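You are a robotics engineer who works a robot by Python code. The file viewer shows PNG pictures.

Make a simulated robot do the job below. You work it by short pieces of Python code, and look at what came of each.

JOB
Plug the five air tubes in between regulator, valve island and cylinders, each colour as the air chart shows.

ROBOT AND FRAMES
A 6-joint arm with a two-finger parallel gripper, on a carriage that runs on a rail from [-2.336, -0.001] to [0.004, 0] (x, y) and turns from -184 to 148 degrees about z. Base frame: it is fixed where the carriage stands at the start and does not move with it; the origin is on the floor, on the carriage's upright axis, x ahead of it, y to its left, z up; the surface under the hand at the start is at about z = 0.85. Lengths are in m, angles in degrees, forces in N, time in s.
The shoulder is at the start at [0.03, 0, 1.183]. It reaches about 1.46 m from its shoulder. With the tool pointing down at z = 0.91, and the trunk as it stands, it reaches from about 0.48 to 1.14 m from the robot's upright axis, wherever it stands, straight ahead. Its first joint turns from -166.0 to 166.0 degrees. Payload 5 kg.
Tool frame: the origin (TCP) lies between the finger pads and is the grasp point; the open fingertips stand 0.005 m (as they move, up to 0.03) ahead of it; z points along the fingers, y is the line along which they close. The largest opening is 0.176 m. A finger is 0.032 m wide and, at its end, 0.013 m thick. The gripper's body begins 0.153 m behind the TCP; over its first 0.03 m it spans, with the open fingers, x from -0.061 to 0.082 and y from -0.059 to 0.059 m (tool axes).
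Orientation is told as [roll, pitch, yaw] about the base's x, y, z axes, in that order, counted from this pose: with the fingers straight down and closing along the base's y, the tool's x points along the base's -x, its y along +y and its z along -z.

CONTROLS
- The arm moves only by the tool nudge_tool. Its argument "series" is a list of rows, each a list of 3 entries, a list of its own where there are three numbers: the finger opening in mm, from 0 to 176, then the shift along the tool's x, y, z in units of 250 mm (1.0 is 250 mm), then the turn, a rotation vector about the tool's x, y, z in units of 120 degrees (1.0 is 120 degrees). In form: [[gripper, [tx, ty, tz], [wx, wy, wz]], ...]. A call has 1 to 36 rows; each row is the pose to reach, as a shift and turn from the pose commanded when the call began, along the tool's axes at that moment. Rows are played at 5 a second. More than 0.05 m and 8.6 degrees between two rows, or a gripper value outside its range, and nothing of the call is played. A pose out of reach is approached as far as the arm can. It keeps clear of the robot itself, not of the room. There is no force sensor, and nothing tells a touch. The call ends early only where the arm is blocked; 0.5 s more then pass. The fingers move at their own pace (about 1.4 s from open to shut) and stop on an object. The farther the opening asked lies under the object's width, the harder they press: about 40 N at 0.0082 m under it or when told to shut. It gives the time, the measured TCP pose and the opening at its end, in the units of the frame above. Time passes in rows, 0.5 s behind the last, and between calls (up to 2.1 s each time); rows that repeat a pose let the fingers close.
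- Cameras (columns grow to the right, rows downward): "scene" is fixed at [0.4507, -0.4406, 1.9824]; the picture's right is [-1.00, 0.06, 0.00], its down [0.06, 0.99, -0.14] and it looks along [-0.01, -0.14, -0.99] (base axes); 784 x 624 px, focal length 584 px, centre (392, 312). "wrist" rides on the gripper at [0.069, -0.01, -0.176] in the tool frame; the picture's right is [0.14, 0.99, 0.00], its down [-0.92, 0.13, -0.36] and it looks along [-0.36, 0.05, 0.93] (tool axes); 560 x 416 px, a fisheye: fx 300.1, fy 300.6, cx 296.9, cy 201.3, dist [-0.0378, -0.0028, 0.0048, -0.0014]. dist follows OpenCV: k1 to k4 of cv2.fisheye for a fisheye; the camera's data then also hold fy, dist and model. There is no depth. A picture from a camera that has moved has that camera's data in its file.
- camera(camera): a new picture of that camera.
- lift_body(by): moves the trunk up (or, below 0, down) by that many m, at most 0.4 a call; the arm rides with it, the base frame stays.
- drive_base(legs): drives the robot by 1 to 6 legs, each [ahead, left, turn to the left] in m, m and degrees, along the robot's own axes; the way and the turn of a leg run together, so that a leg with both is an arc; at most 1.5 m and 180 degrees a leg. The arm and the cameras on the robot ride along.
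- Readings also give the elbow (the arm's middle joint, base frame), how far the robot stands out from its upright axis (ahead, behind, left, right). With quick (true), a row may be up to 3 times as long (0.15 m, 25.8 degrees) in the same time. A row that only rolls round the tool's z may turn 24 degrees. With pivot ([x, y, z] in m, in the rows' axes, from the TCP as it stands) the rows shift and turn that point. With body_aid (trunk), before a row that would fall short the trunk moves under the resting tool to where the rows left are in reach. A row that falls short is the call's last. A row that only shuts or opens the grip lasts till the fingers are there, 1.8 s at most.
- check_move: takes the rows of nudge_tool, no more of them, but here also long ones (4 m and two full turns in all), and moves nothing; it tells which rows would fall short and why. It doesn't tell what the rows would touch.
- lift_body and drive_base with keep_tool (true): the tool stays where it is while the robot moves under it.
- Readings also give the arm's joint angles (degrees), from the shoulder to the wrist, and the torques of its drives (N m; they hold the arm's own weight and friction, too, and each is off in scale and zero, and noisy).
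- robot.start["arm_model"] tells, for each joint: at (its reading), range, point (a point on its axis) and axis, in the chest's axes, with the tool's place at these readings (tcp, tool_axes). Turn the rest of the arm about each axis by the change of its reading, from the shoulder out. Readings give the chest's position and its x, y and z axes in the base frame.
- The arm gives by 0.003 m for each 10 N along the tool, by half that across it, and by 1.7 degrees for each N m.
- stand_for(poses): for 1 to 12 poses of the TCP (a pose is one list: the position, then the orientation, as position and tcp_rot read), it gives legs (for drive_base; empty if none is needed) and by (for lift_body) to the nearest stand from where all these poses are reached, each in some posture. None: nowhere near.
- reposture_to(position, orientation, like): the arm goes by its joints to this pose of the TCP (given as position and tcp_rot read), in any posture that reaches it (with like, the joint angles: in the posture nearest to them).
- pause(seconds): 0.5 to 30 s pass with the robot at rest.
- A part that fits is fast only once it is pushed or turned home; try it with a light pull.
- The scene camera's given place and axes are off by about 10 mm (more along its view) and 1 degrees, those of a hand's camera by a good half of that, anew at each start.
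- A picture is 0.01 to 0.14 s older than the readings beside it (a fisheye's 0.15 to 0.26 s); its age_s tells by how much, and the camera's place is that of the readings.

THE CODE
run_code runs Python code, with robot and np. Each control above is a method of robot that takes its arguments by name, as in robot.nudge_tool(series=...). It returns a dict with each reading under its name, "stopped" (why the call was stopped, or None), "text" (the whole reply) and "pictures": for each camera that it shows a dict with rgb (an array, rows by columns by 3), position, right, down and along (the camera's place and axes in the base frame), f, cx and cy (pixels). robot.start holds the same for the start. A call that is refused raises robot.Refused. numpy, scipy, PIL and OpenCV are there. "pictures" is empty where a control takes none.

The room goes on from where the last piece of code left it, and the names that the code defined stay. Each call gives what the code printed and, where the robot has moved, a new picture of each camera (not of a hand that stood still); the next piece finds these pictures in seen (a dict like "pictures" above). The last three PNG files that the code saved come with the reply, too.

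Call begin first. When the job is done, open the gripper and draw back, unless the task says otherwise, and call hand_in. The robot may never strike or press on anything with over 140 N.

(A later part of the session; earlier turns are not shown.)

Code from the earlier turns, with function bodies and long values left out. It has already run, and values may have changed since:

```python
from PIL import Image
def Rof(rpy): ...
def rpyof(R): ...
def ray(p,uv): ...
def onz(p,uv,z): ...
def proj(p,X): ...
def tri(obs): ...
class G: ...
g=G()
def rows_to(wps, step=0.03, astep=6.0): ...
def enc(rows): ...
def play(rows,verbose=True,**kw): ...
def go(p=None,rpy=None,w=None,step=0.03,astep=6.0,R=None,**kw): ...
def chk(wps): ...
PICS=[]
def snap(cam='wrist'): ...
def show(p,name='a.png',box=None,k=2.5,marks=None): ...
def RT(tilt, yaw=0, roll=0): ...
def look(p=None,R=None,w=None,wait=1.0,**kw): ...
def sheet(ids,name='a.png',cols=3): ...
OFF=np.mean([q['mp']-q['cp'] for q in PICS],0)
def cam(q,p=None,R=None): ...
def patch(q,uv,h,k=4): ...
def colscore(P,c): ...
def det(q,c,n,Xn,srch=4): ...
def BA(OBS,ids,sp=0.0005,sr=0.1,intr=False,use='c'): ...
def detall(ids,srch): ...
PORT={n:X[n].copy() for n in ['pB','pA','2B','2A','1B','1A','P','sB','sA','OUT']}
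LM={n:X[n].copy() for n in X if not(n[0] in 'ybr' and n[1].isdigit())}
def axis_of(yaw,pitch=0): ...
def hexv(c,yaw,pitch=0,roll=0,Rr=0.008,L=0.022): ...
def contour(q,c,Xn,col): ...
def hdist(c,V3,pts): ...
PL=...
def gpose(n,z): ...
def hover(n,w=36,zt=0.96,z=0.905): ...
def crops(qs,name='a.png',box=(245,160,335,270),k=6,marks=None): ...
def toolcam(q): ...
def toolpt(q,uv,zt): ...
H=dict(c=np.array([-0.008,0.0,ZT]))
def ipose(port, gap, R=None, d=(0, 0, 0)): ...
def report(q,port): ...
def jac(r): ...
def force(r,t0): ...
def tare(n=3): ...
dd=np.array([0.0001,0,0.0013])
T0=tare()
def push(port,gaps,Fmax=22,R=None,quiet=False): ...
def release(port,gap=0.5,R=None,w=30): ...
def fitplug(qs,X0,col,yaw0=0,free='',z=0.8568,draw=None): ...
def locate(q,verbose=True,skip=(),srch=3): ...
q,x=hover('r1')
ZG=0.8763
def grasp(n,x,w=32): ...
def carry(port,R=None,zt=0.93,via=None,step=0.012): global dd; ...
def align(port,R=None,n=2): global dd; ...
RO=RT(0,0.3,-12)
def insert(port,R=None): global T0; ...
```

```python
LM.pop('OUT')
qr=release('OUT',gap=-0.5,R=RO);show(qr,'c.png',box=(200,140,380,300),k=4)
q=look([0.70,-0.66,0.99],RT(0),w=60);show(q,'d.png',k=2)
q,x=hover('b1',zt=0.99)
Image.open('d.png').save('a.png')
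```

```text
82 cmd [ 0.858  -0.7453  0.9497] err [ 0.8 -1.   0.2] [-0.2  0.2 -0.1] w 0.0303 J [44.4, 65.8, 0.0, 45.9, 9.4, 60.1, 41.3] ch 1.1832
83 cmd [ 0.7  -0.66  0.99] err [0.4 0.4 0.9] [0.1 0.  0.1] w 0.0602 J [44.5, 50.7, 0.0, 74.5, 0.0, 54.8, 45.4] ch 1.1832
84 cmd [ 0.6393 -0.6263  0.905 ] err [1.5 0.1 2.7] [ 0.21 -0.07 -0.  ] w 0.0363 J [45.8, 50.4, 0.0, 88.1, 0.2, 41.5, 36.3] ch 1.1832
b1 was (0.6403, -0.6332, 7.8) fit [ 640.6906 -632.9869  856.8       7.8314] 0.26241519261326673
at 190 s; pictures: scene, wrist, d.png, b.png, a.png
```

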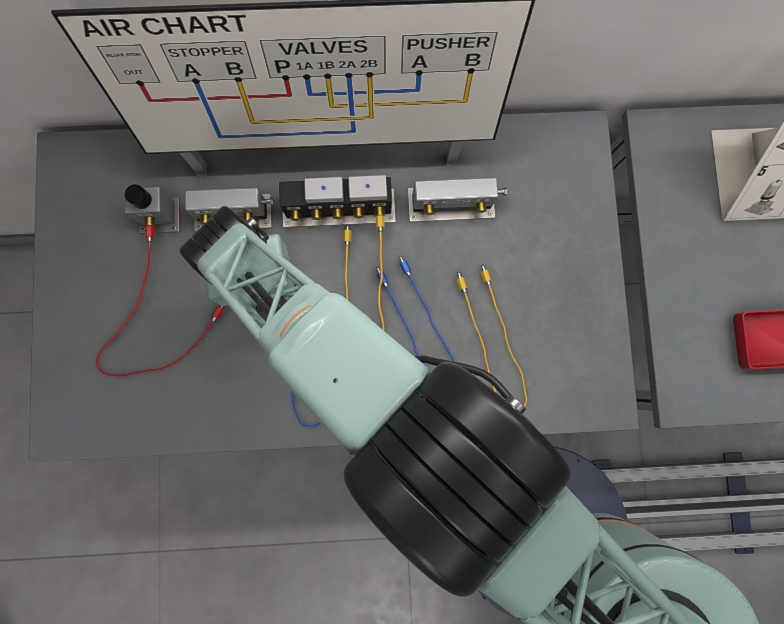

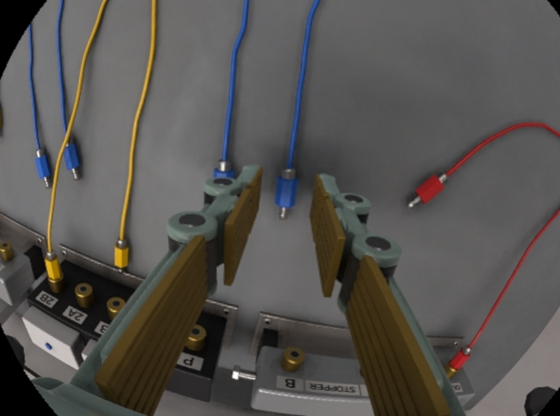

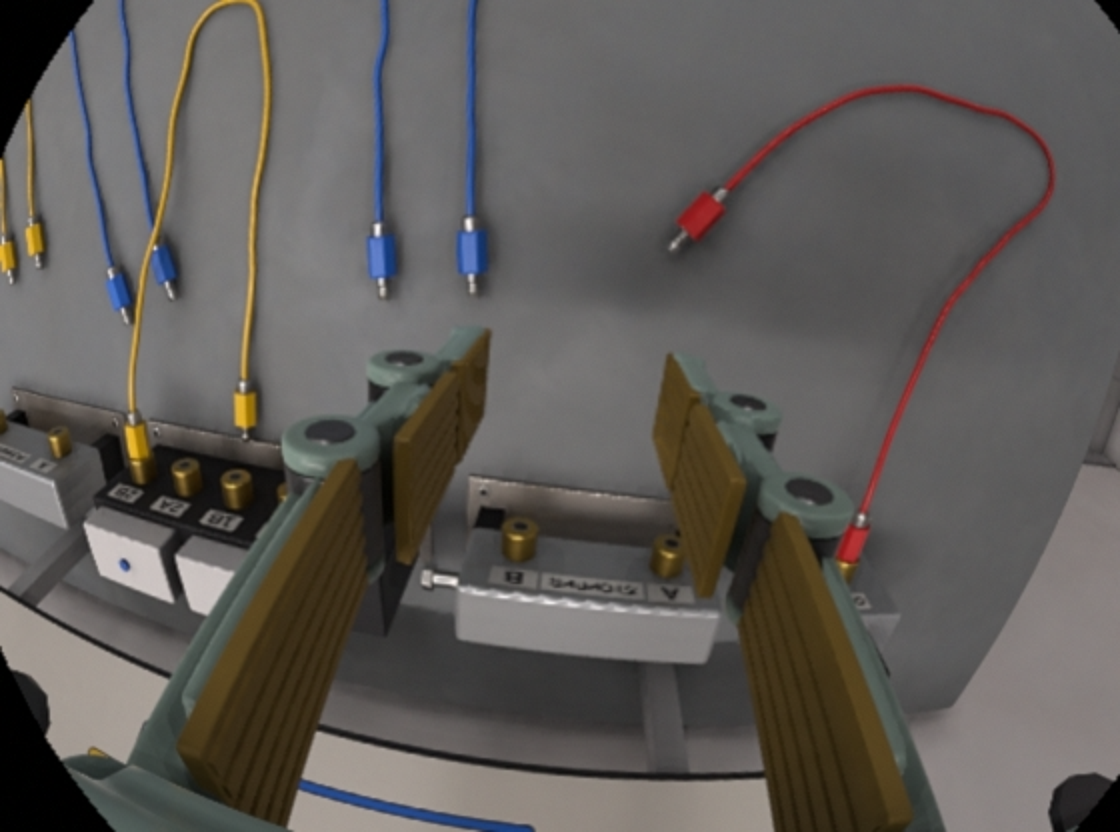

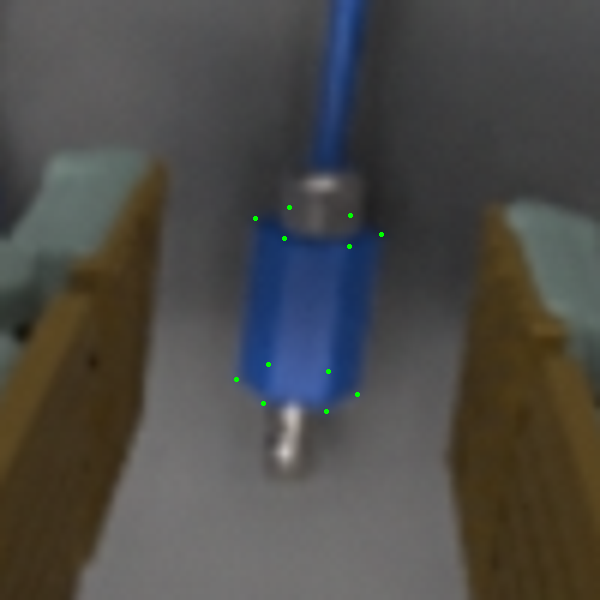

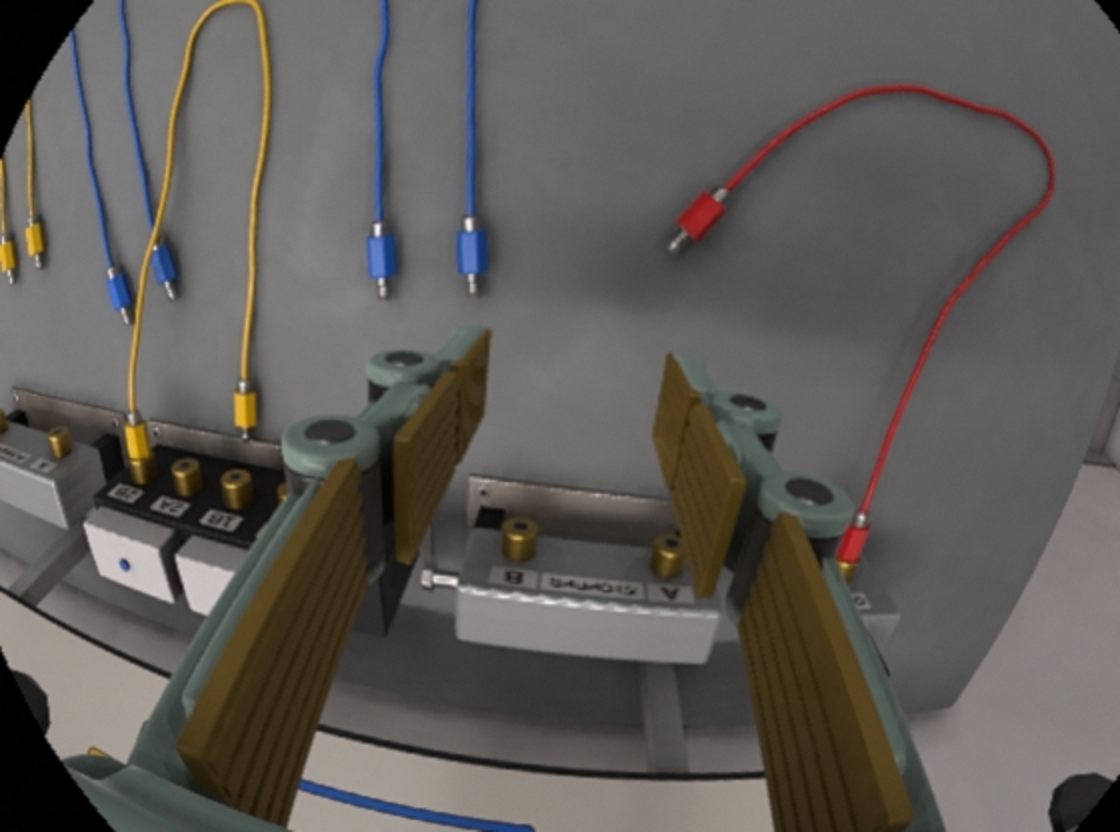

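```python
PL['b1']=(0.6406,-0.633,7.8)
def findplug(n,q,uv,uvnose):
    locate(q,verbose=False);c=cam(q);a=onz(c,uv,0.8568);b=onz(c,uvnose,0.8568);d=b-a
    yaw=np.degrees(np.arctan2(d[0],-d[1]));x,r=fitplug([q],a,n[0],yaw);PL[n]=(float(x[0]/1000),float(x[1]/1000),float(x[3]));print(n,a,yaw,'->',PL[n],r)
findplug('r2',PICS[83],(350.5,108),(337,123))
q,x=hover('r2',zt=0.94)
```

```text
r2 [ 0.7545 -0.5995  0.8568] -32.204148166079214 -> (0.7538476495875783, -0.5988519710800801, -34.67688430340098) 0.4464651935723323
85 cmd [ 0.7578 -0.5931  0.905 ] err [ 1.4  0.4 -1.5] [ 0.25 -0.17  0.08] w 0.0363 J [39.1, 55.1, 0.0, 76.7, 0.2, 48.2, 85.4] ch 1.1832
r2 was (0.7538476495875783, -0.5988519710800801, -34.67688430340098) fit [ 753.8607 -599.2055  856.7999  -33.522 ] 0.3220409216484629
at 194 s; pictures: scene, wrist, b.png, a.png
```

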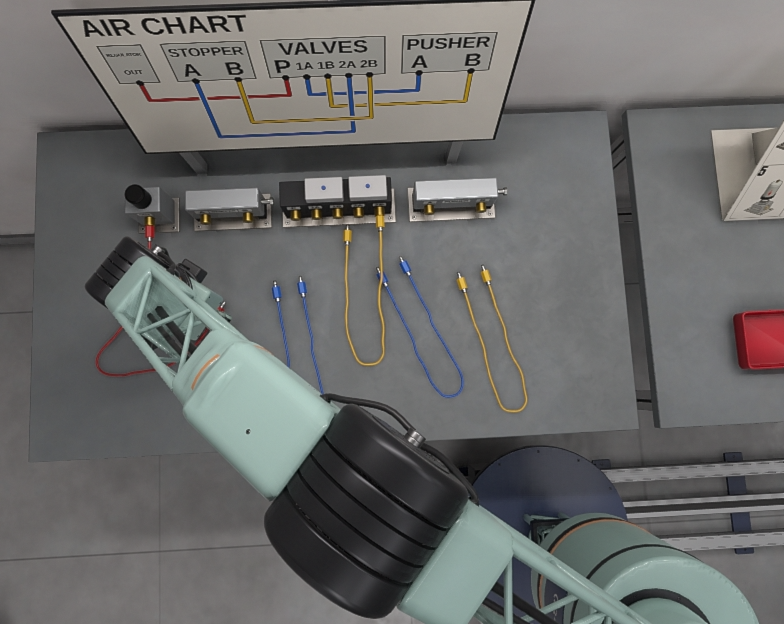

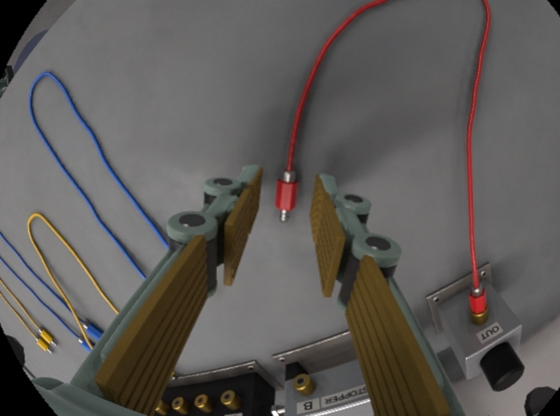

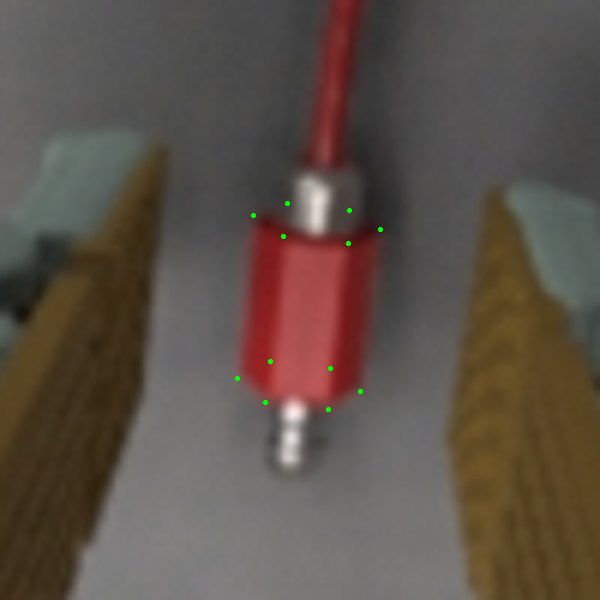

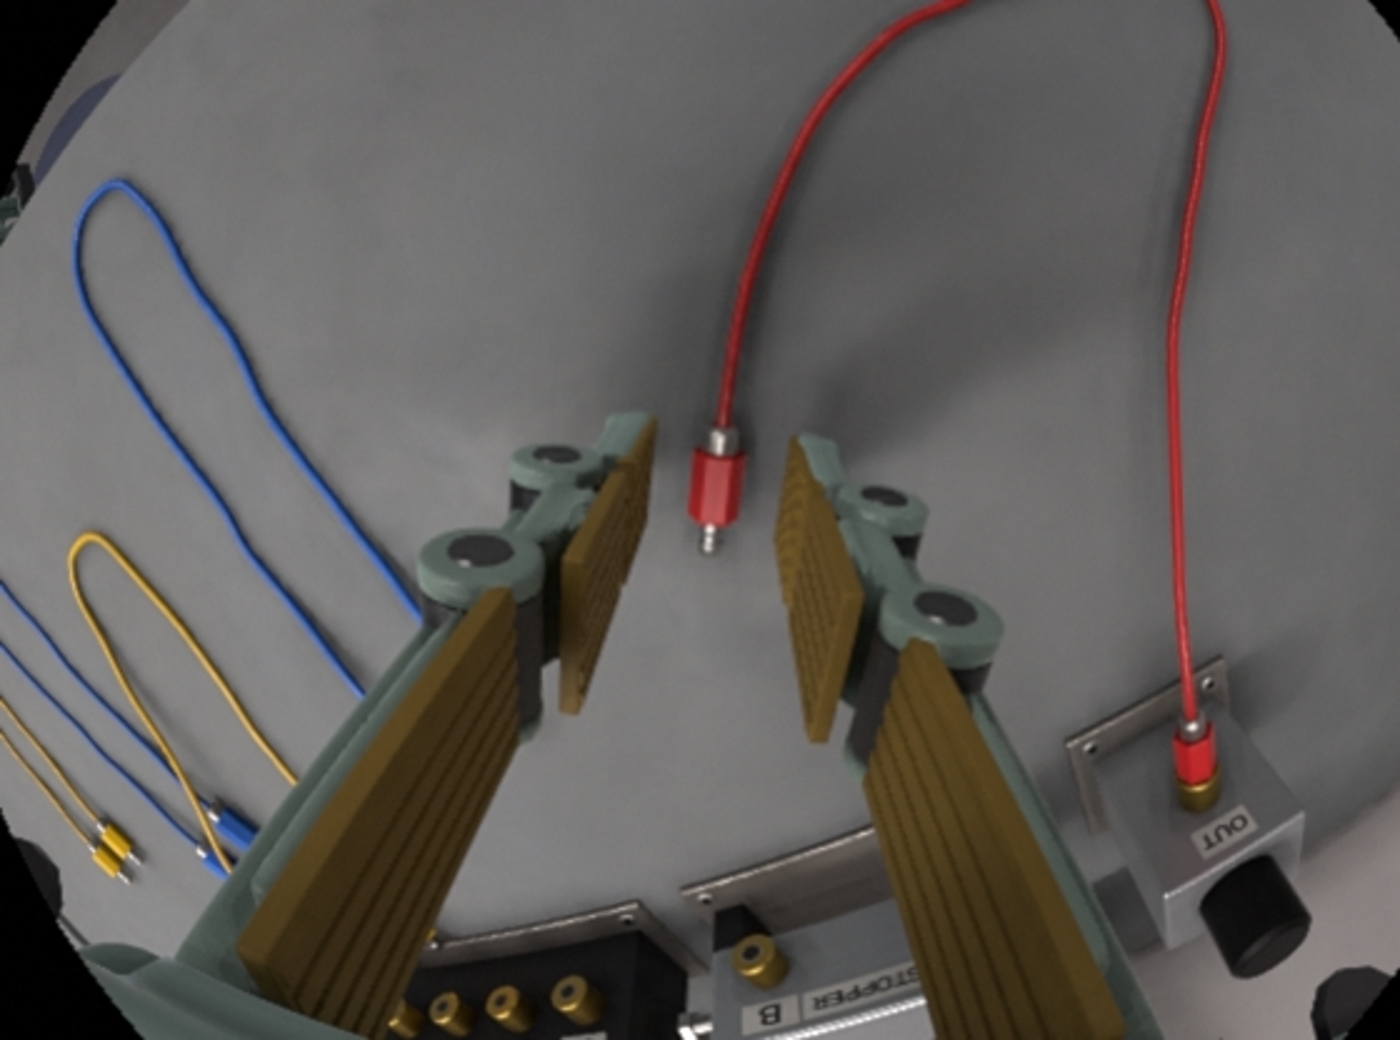

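```python
ZG=0.8765
q0,q1,q2=grasp('r2',x)
def park(n,xy,yaw,via=None):
    PL[n]=(xy[0],xy[1],yaw);p,R=gpose(n,ZG)
    go([p[0],p[1],g.p[2]],R=R,step=0.01,astep=3,verbose=False)
    go(p+[0,0,0.0005],step=0.004,verbose=False);go(w=32,verbose=False);robot.pause(seconds=0.5)
    return look(p+[0,0,0.03],step=0.008)
if g.last['width']>0.012:
    q=park('r2',(0.822,-0.665),-15);show(q,k=2)
```

```text
86 cmd [ 0.7577 -0.5934  0.8765] err [0.8 0.1 2. ] [ 0.14  0.03 -0.18] w 0.0322 J [39.2, 56.6, 0.0, 76.7, 0.1, 46.7, 84.4] ch 1.1832
F [-0.3 -0.2  2.1]
87 cmd [ 0.7577 -0.5934  0.8765] err [ 1.3 -0.1  1.4] [ 0.   -0.   -0.08] w 0.0161 J [39.1, 56.7, 0.0, 76.8, -0.1, 46.5, 84.6] ch 1.1832
locate {'sB': 0.1, 'scv2': 0.2}
 true-cmd mm [ 0.09  0.21 -0.08] deg [ 0.01 -0.02 -0.07]
F [0.5 0.1 2. ]
88 cmd [ 0.7577 -0.5934  0.8965] err [-0.  -0.8  1.4] [ 0.   -0.   -0.08] w 0.0161 J [39.2, 55.5, 0.0, 76.7, 0.0, 47.7, 84.6] ch 1.1832
H [-0.0068  0.      0.0196] meas z 0.8766900000000001
89 cmd [ 0.8238 -0.6582  0.9065] err [ 0.3 -0.1 -0.2] [ 0.1  -0.03 -0.3 ] w 0.0322 J [39.7, 63.4, 0.0, 56.2, 0.1, 60.5, 65.5] ch 1.1832
at 209 s; pictures: scene, wrist, c.png, a.png
```

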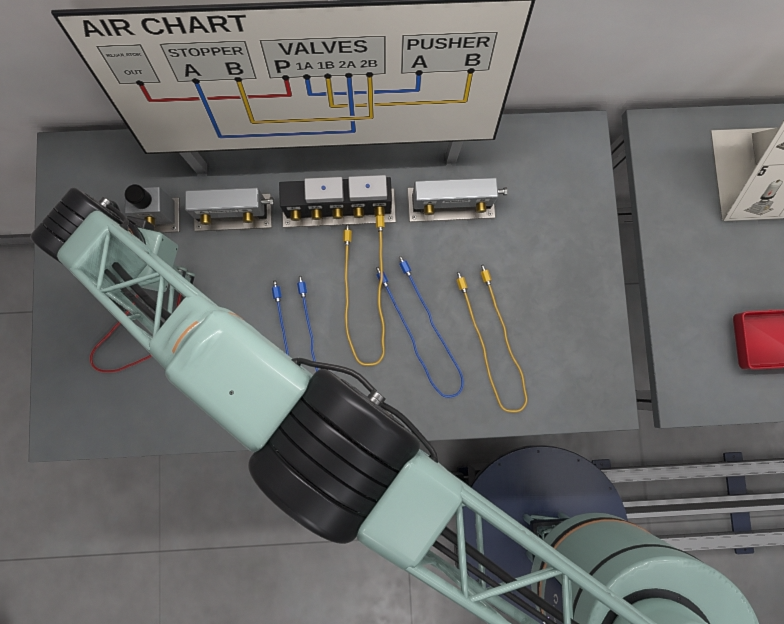

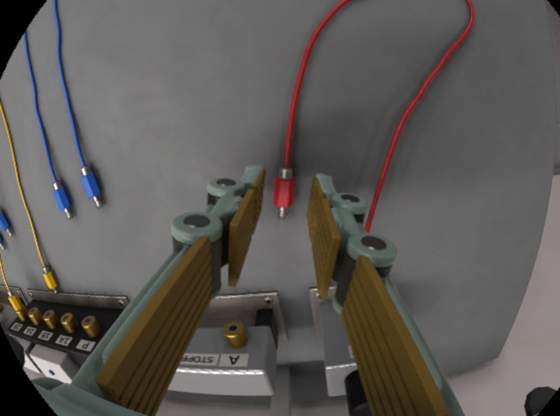

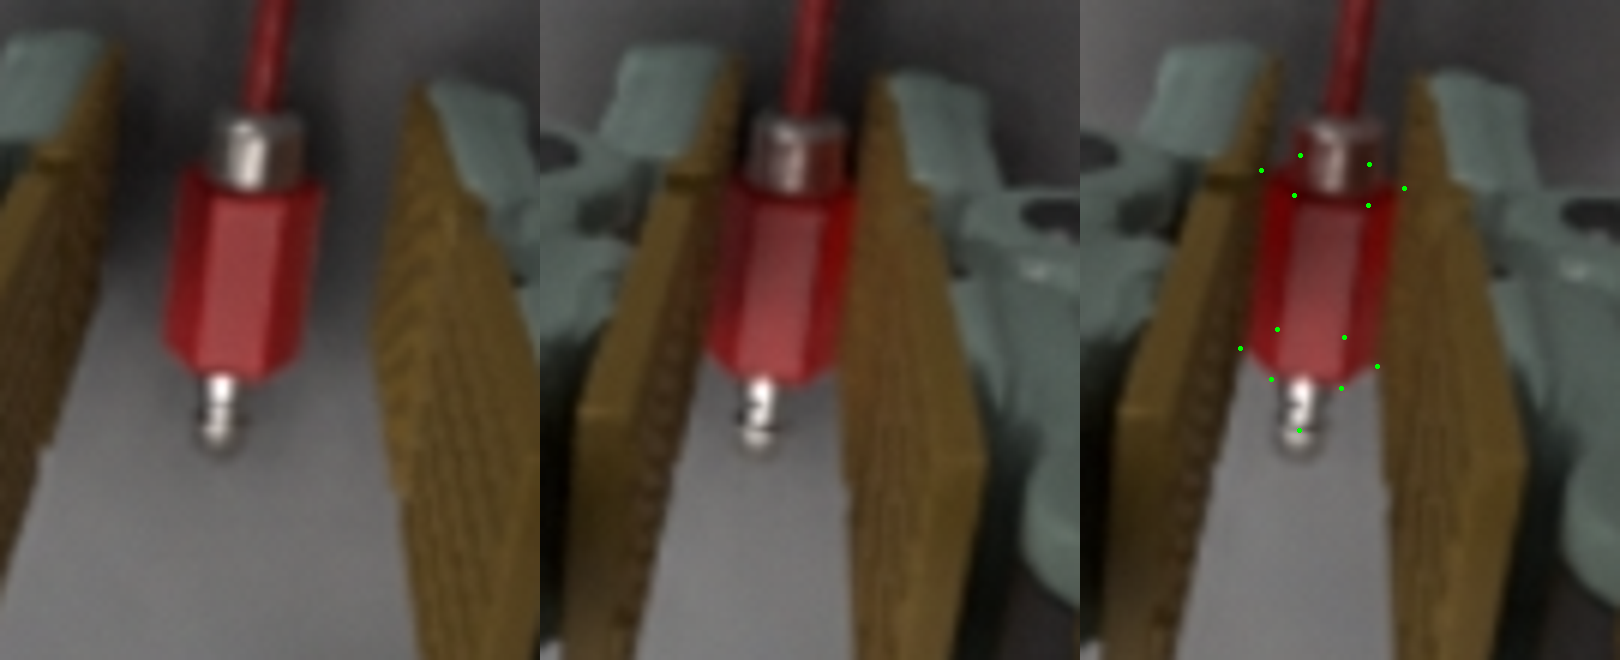

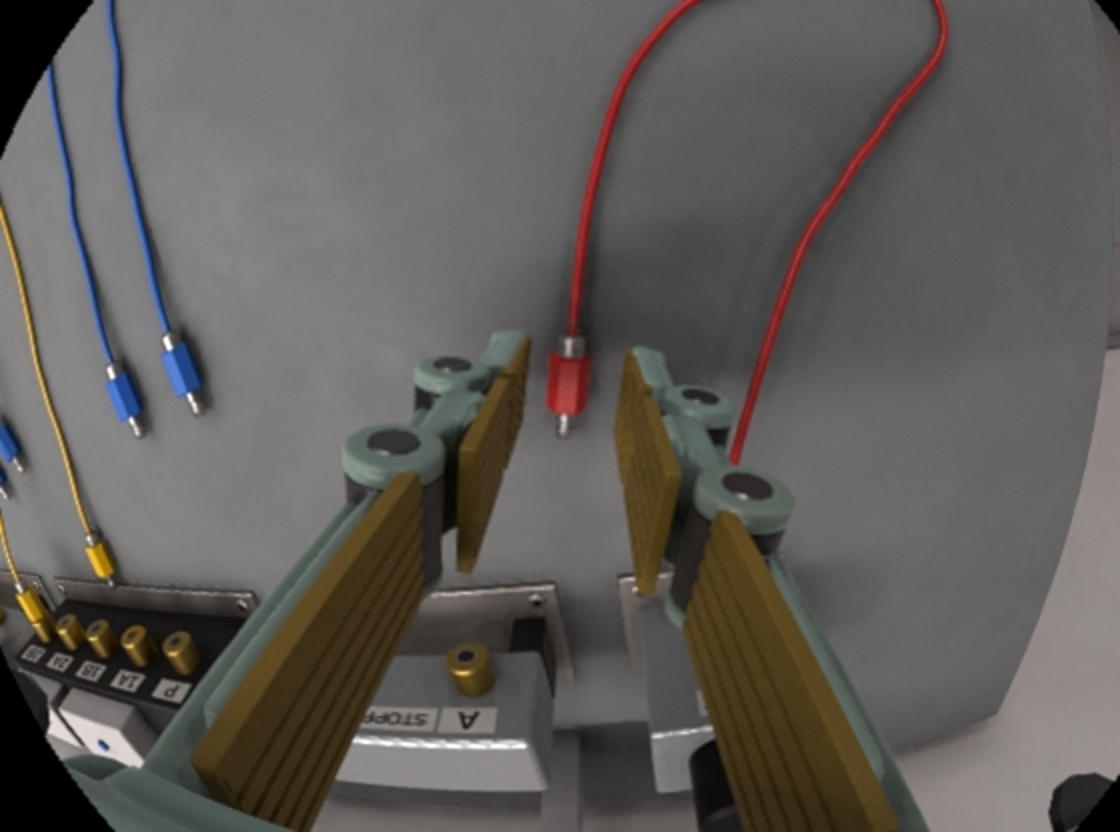

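```python
_grasp=grasp
def grasp(n,x,w=32):
    o=_grasp(n,x,w);H['c'][2]-=0.0005   # both insertions so far ran about half a mm high
    if g.last['width']<0.012: raise RuntimeError('lost')
    return o
q,x=hover('b1',zt=0.96)
assert np.hypot(x[0]-PL['b1'][0]*1000,x[1]-PL['b1'][1]*1000)<3
grasp('b1',x);Image.open('c.png').save('a.png')
q=carry('sA')
```

```text
90 cmd [ 0.6396 -0.6261  0.905 ] err [ 1.4 -0.   2.2] [ 0.21 -0.07 -0.3 ] w 0.0364 J [45.8, 50.5, 0.0, 88.0, 0.2, 41.6, 36.5] ch 1.1832
b1 was (0.6406, -0.633, 7.8) fit [ 640.6006 -632.7055  856.8       8.1207] 0.26185344899675567
91 cmd [ 0.6396 -0.6258  0.8765] err [0.8 0.3 3.9] [ 0.1   0.01 -0.12] w 0.0325 J [45.8, 52.2, 0.0, 88.2, 0.1, 39.7, 36.1] ch 1.1832
F [-0.7  0.5  3.9]
92 cmd [ 0.6396 -0.6258  0.8765] err [ 2.2 -0.8  2.4] [ 0.   -0.   -0.12] w 0.0162 J [45.7, 52.2, 0.0, 88.3, 0.0, 39.6, 36.2] ch 1.1832
locate {'2A': 0.1, '1B': 0.2, 'sB': 0.3, 'scv1': 0.2}
 true-cmd mm [ 0.28 -0.66  0.28] deg [ 0.02  0.01 -0.07]
F [-0.2 -0.6  2.8]
93 cmd [ 0.6396 -0.6258  0.8965] err [0.6 1.4 1.3] [ 0.   -0.   -0.12] w 0.0162 J [45.7, 50.9, 0.0, 88.3, 0.0, 40.8, 36.3] ch 1.1832
H [-0.0068  0.      0.02  ] meas z 0.8776900000000001
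94 cmd [ 0.7637 -0.7256  0.9199] err [ 2.  -1.1  1.8] [ 0.   0.  -0.2] w 0.0162 J [44.7, 62.8, 0.0, 55.8, 0.0, 61.4, 45.3] ch 1.1832
locate {'sB': 0.2, 'scv2': 0.3}
 true-cmd mm [ 0.58 -0.11  0.25] deg [-0.    0.02 -0.11]
nose-port mm [0.6  8.89 0.75] gap 19.89
95 cmd [ 0.7632 -0.7256  0.9193] err [ 1.4 -1.5  1.1] [ 0.   0.  -0.2] w 0.0162 J [44.7, 62.8, 0.0, 56.0, 0.0, 61.2, 45.3] ch 1.1832
locate {'sB': 0.2, 'sA': 0.2, 'scv2': 0.3}
 true-cmd mm [0.21 0.   0.09] deg [-0.01  0.04 -0.08]
nose-port mm [-0.25  9.   -0.01] gap 20.0
at 228 s; pictures: scene, wrist, b.png, a.png, c.png
```

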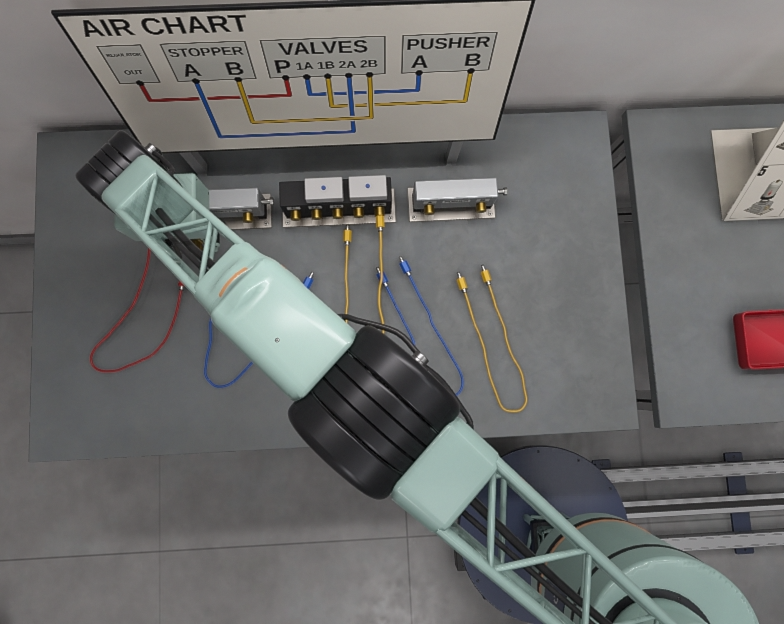

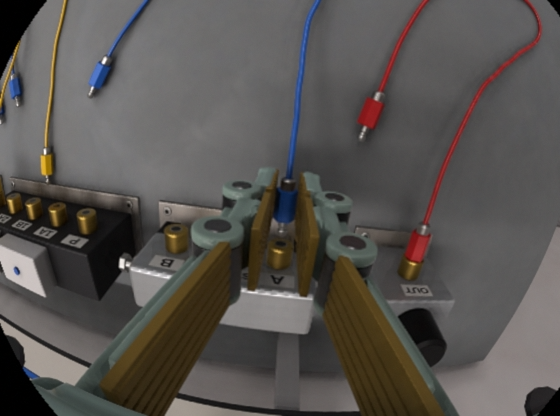

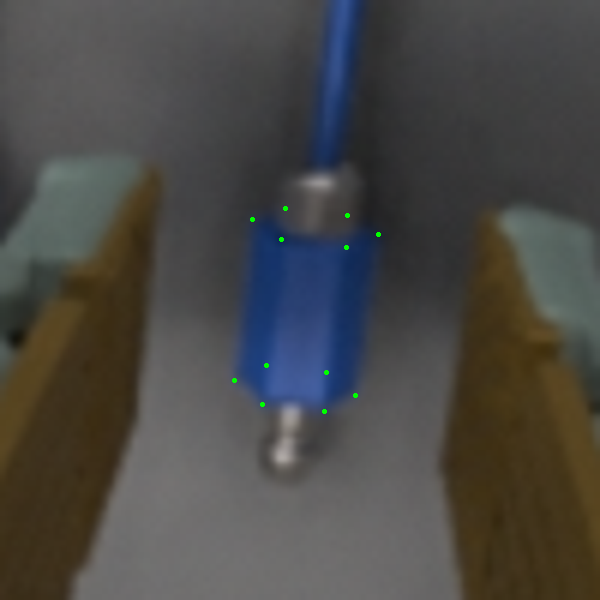

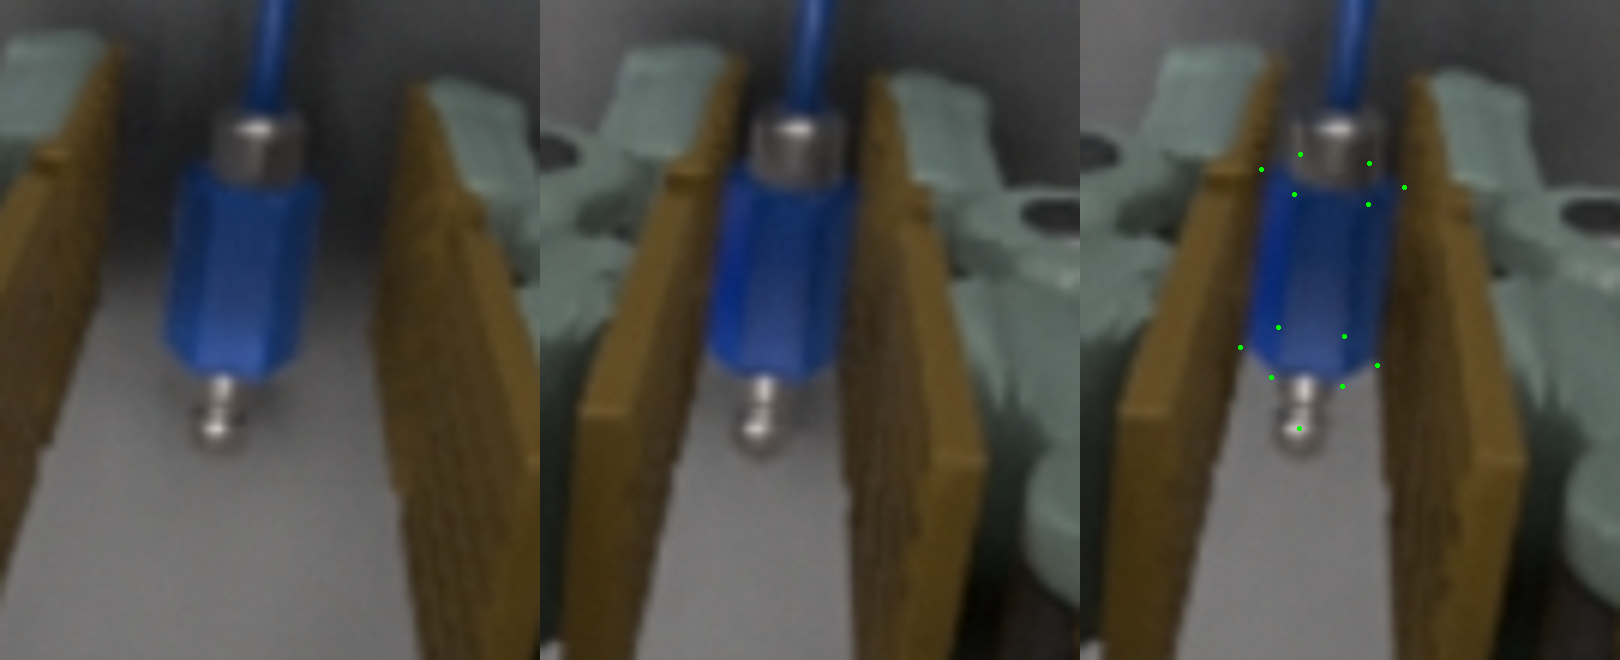

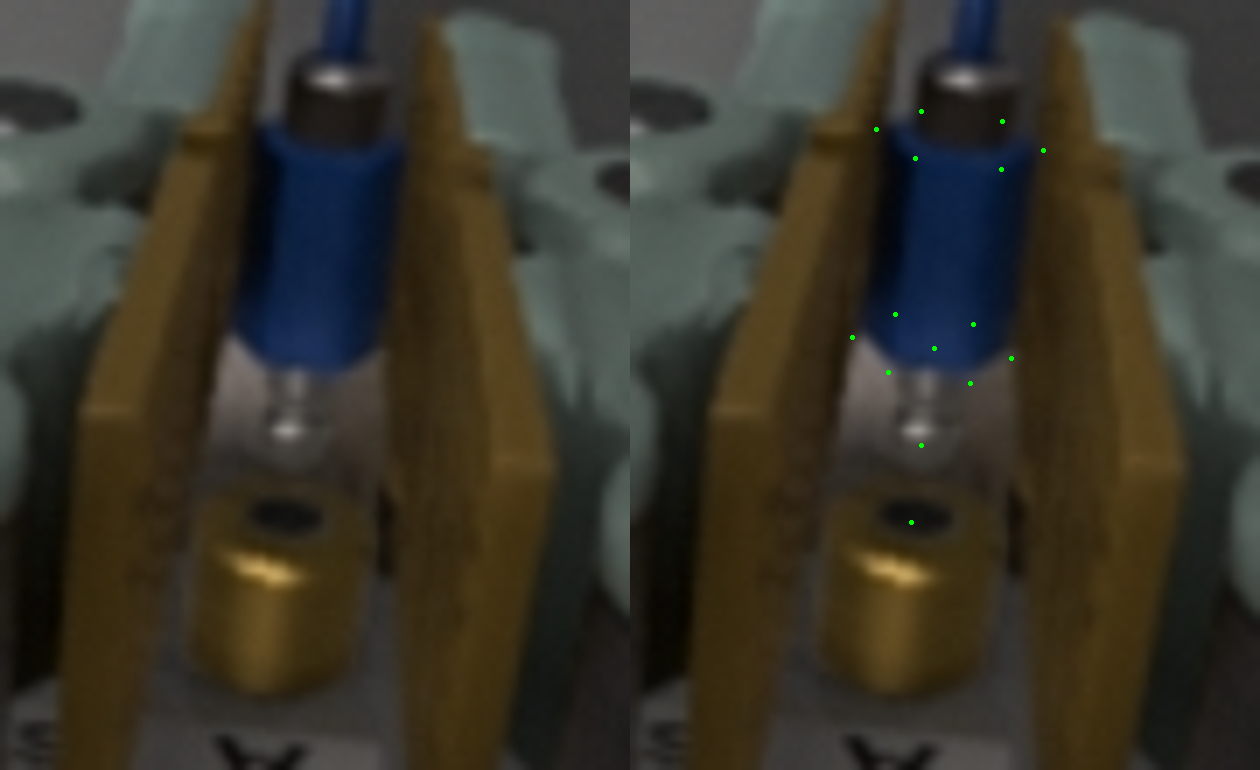

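```python
insert('sA')
```

```text
cmd 13.0 F [-0.   0.  -0.3] w 0.0162 err [ 0.8 -0.4  0.6] nose-port mm [ 0.11  2.45 -0.08] gap 13.45
cmd 11.0 F [0.1 0.5 2. ] w 0.0162 err [-0.2 -0.   0.8] nose-port mm [-0.11  0.18  0.17] gap 11.18
cmd 9.0 F [-0.3  3.   2.5] w 0.0162 err [0.6 0.7 1.1] nose-port mm [-0.04 -1.07  0.31] gap 9.93
cmd 7.5 F [0.3 3.5 1.6] w 0.0162 err [ 0.2 -0.2  1.1] nose-port mm [-0.07 -2.21  0.16] gap 8.79
cmd 6.0 F [0.8 2.7 2.5] w 0.0162 err [ 0.2 -0.2  0.8] nose-port mm [-0.47 -4.52  0.2 ] gap 6.48
cmd 4.0 F [0.  5.8 2.5] w 0.0162 err [0.2 0.7 0.4] nose-port mm [-0.55 -5.54 -0.04] gap 5.46
cmd 2.0 F [0.3 7.7 1.9] w 0.0162 err [0.2 1.3 0.6] nose-port mm [-0.58 -6.05  0.07] gap 4.95
cmd 0.0 F [ 0.2 10.8  2.3] w 0.0162 err [-1.   3.8  1.1] nose-port mm [-0.7  -6.77  0.34] gap 4.23
cmd -1.5 F [0.9 9.3 2.4] w 0.0162 err [-0.5  2.4  0.1] nose-port mm [-0.76 -9.4  -0.3 ] gap 1.6
cmd -3.0 F [0.7 9.4 5. ] w 0.0162 err [0.6 2.3 1.5] nose-port mm [  0.1  -10.41   1.18] gap 0.59
cmd -4.5 F [-2.9 13.3  5.3] w 0.0162 err [0.3 3.6 1.8] nose-port mm [  0.08 -10.94   1.24] gap 0.06
cmd -6.0 F [-3.8 14.7  3.8] w 0.0162 err [0.3 5.1 1.8] nose-port mm [ -0.11 -10.93   1.32] gap 0.07
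cmd -7.0 F [-3.7 16.9  2.8] w 0.0162 err [0.3 6.  1.8] nose-port mm [ -0.09 -10.89   1.26] gap 0.11
cmd -8.0 F [-3.9 19.5  3.4] w 0.0162 err [0.3 7.  1.9] nose-port mm [ -0.12 -10.76   1.4 ] gap 0.24
cmd -9.0 F [-3.7 22.   3. ] w 0.0162 err [0.3 7.9 1.9] nose-port mm [ -0.14 -10.67   1.39] gap 0.33
pull
cmd -3.0 F [-0.1  8.2  2.9] w 0.0162 err [0.2 2.1 1.7] nose-port mm [  0.09 -10.94   1.06] gap 0.06
cmd 0.5 F [0.5 0.4 2.2] w 0.0162 err [ 0.1 -1.2  1.6] nose-port mm [ -0.05 -11.25   0.58] gap -0.25
cmd 2.0 F [ 0.5 -4.7  0. ] w 0.0162 err [ 0.1 -2.6  1.5] nose-port mm [  0.02 -11.26   1.11] gap -0.26
cmd 3.0 F [ 2.3 -7.6  0.9] w 0.0162 err [ 0.  -3.5  1.4] nose-port mm [  0.08 -11.34   1.06] gap -0.34
at 250 s; pictures: scene, wrist, c.png
```

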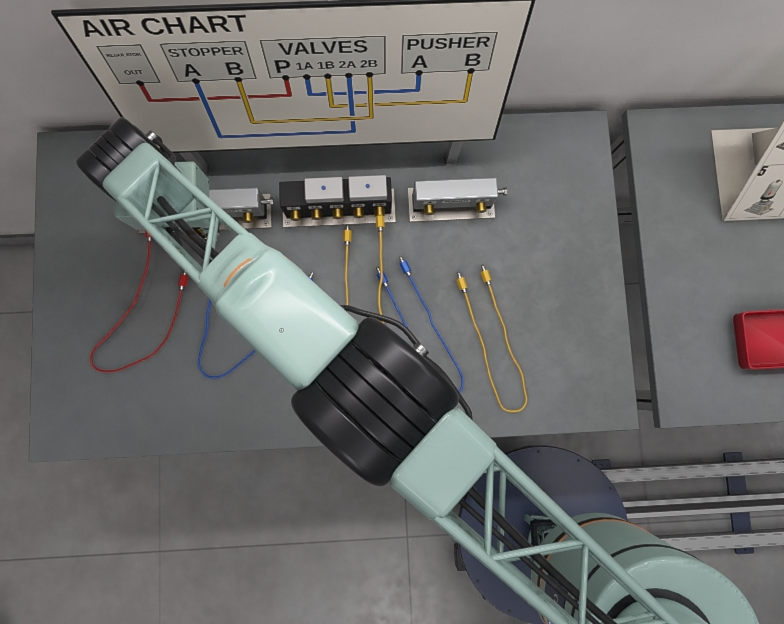

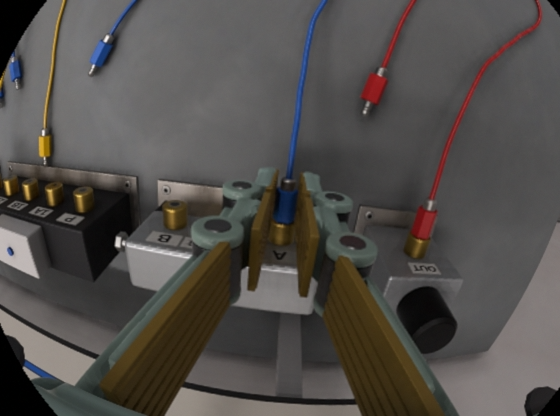

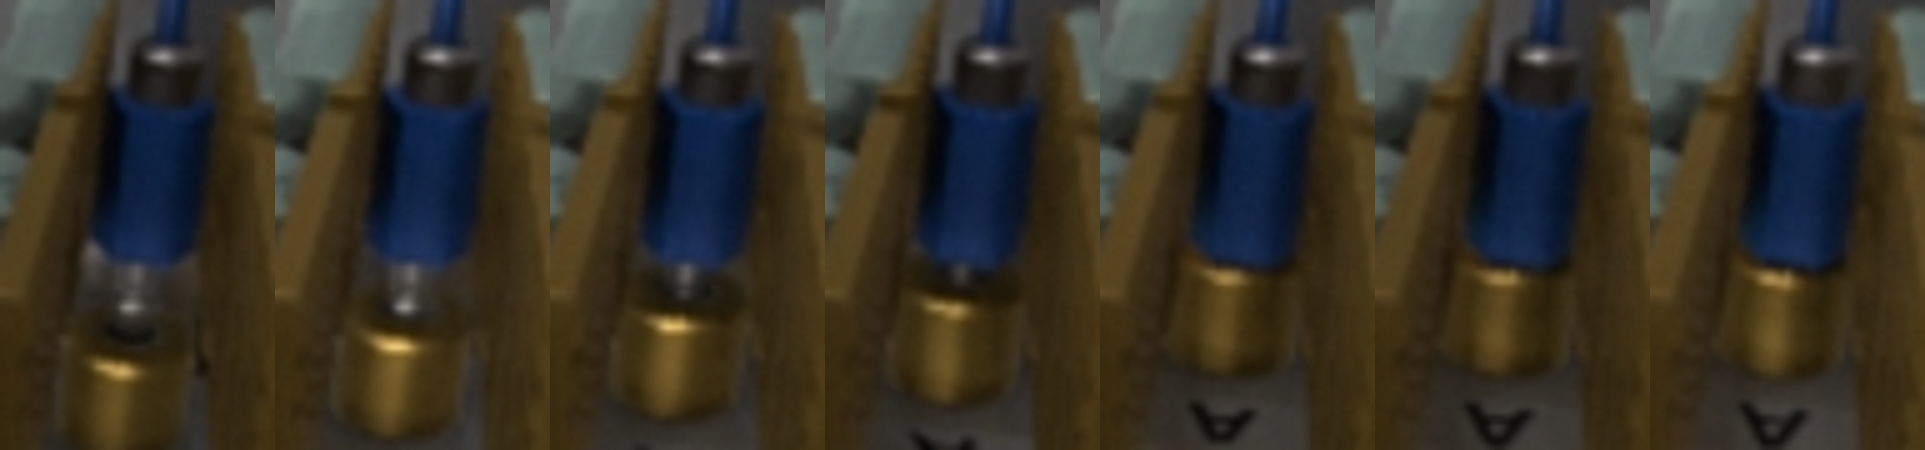

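```python
def grasp(n,x,w=32):
    o=_grasp(n,x,w);H['c'][2]=(H['c'][2]+0.0198)/2
    if g.last['width']<0.012: raise RuntimeError('lost')
    return o
LM.pop('sA')
qr=release('sA',gap=0);show(qr,'c.png',box=(200,140,380,300),k=4)
PL['y1']=(0.4987,-0.7402,-3.7)
q,x=hover('y1',zt=0.99,w=32)
```

```text
115 cmd [ 0.7632 -0.7456  0.9493] err [-0.2 -0.1  2.2] [-0.1 -0.  -0.3] w 0.0303 J [45.4, 62.8, 0.0, 51.9, -0.1, 65.2, 44.6] ch 1.1833
116 cmd [ 0.4992 -0.7332  0.905 ] err [-0.9  1.5  0.2] [ 0.  0. -0.] w 0.0318 J [57.3, 50.2, 0.0, 88.9, 0.0, 41.0, 36.4] ch 1.1833
y1 was (0.4987, -0.7402, -3.7) fit [ 498.3171 -739.4524  856.8      -3.7986] 0.24304687253389884
at 259 s; pictures: scene, wrist, c.png, b.png, a.png
```

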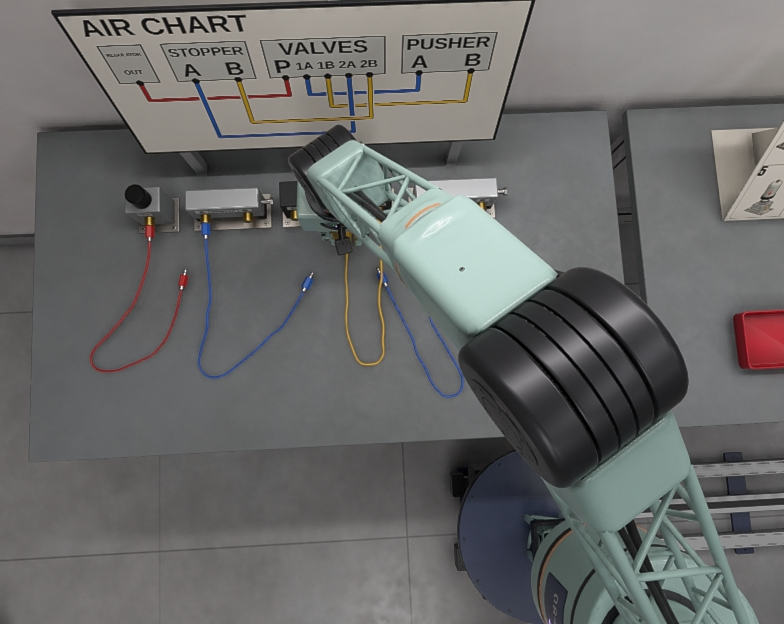

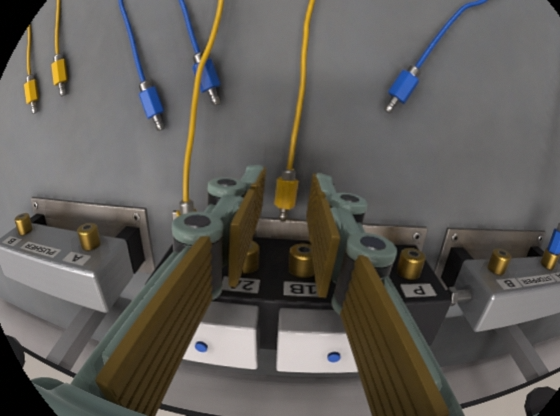

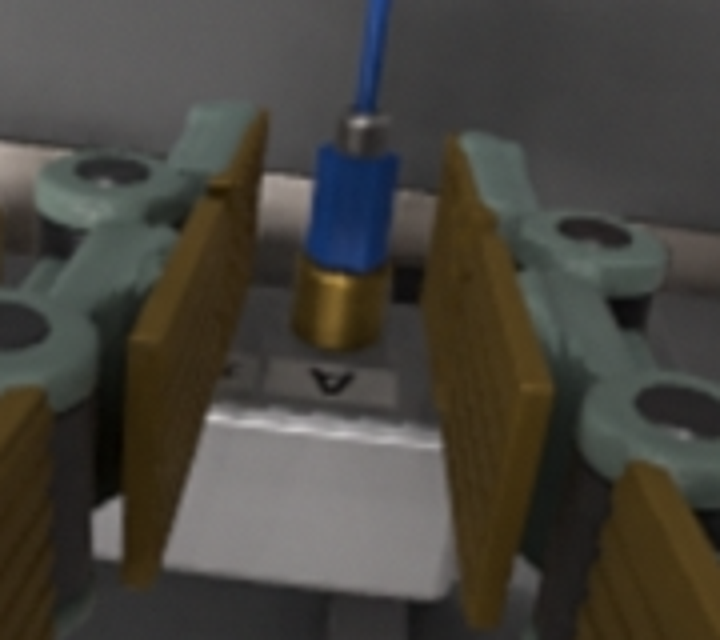

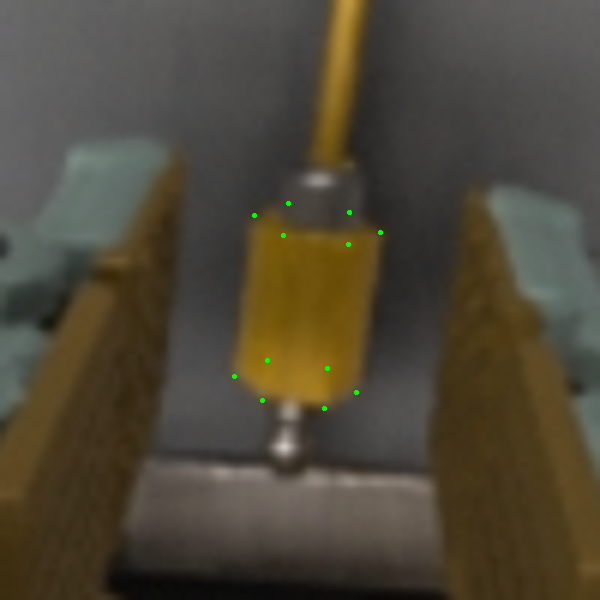

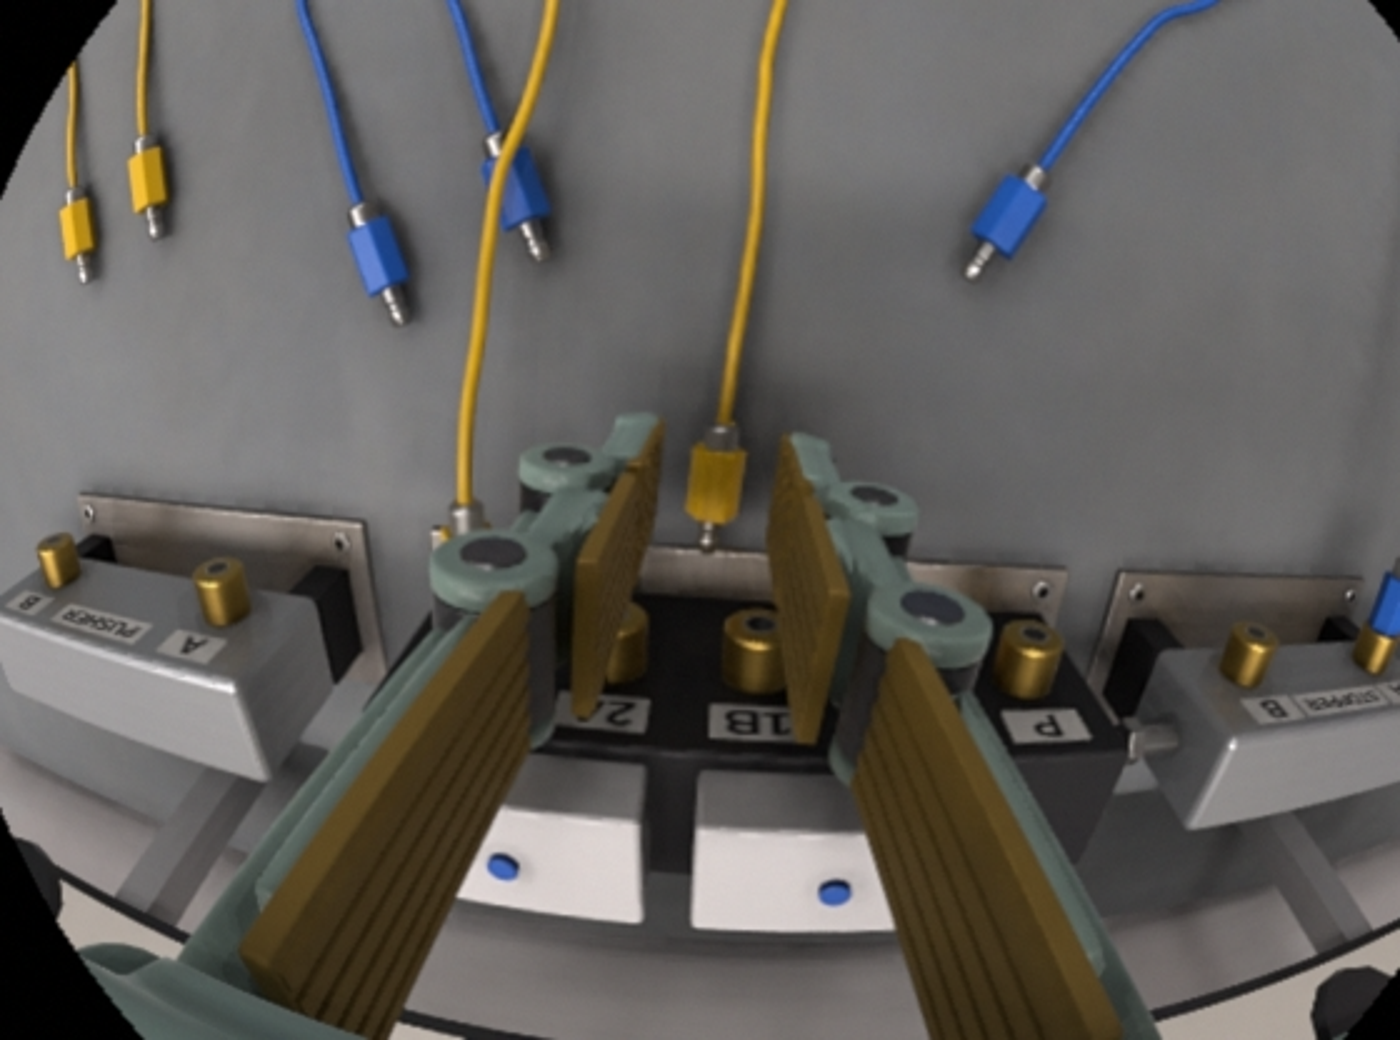

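```python
grasp('y1',x,w=30);Image.open('c.png').save('a.png')
go(g.p+[0,0.018,0],step=0.006,verbose=False)
q=carry('sB',zt=0.96)
```

```text
117 cmd [ 0.4988 -0.7325  0.8765] err [ 1.3 -0.7  2.6] [0.11 0.09 0.1 ] w 0.0304 J [57.3, 52.0, 0.0, 88.8, 0.0, 39.4, 36.4] ch 1.1833
F [-0.5  0.5  4. ]
118 cmd [ 0.4988 -0.7325  0.8765] err [ 1.1 -0.7  1.5] [ 0.1  -0.01  0.1 ] w 0.0159 J [57.3, 52.0, 0.0, 88.9, 0.0, 39.2, 36.3] ch 1.1833
locate {'P': 0.3, 'pA': 0.2, 'scv2': 0.2}
 true-cmd mm [ 0.44 -0.59 -0.1 ] deg [0.05 0.02 0.13]
F [0.5 0.2 2.8]
119 cmd [ 0.4988 -0.7325  0.8965] err [-0.9  0.7  0.8] [ 0.1  -0.01  0.1 ] w 0.0159 J [57.4, 50.7, 0.0, 88.9, 0.0, 40.5, 36.3] ch 1.1833
H [-0.0068  0.      0.0196] meas z 0.8767900000000001
120 cmd [ 0.6837 -0.7259  0.9198] err [0.5 0.2 1. ] [-0.2 -0.2  0.1] w 0.0159 J [48.0, 57.2, 0.0, 69.2, 0.0, 53.3, 41.8] ch 1.1833
locate {'dot1': 0.4, '1A': 0.1, 'P': 0.1, 'sB': 0.4, 'scv1': 0.2, 'scs2': 3.3}
 true-cmd mm [ 0.33  0.45 -0.21] deg [-0.14 -0.11  0.03]
nose-port mm [0.46 9.4  0.36] gap 20.4
121 cmd [ 0.6834 -0.7259  0.9195] err [0.8 0.2 1.3] [-0.2 -0.2  0.1] w 0.0159 J [48.0, 57.2, 0.0, 69.2, 0.0, 53.3, 41.8] ch 1.1833
locate {'dot1': 0.5, '1A': 0.3, 'P': 0.1, 'sB': 0.3, 'scv1': 0.2, 'scs2': 3.1}
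 true-cmd mm [ 0.67  0.33 -0.03] deg [-0.13 -0.1   0.03]
nose-port mm [0.44 9.28 0.24] gap 20.28
122 cmd [ 0.683  -0.7259  0.9193] err [ 0.8 -0.1  0.8] [-0.2 -0.2  0.1] w 0.0159 J [48.0, 57.2, 0.0, 69.4, 0.0, 53.2, 41.7] ch 1.1833
locate {'dot1': 0.2, '1A': 0.2, 'P': 0.1, 'sB': 0.2, 'scv1': 0.2}
 true-cmd mm [ 0.13  0.77 -0.46] deg [-0.11 -0.11  0.08]
nose-port mm [-0.43  9.73 -0.39] gap 20.73
at 278 s; pictures: scene, wrist, a.png, c.png
```

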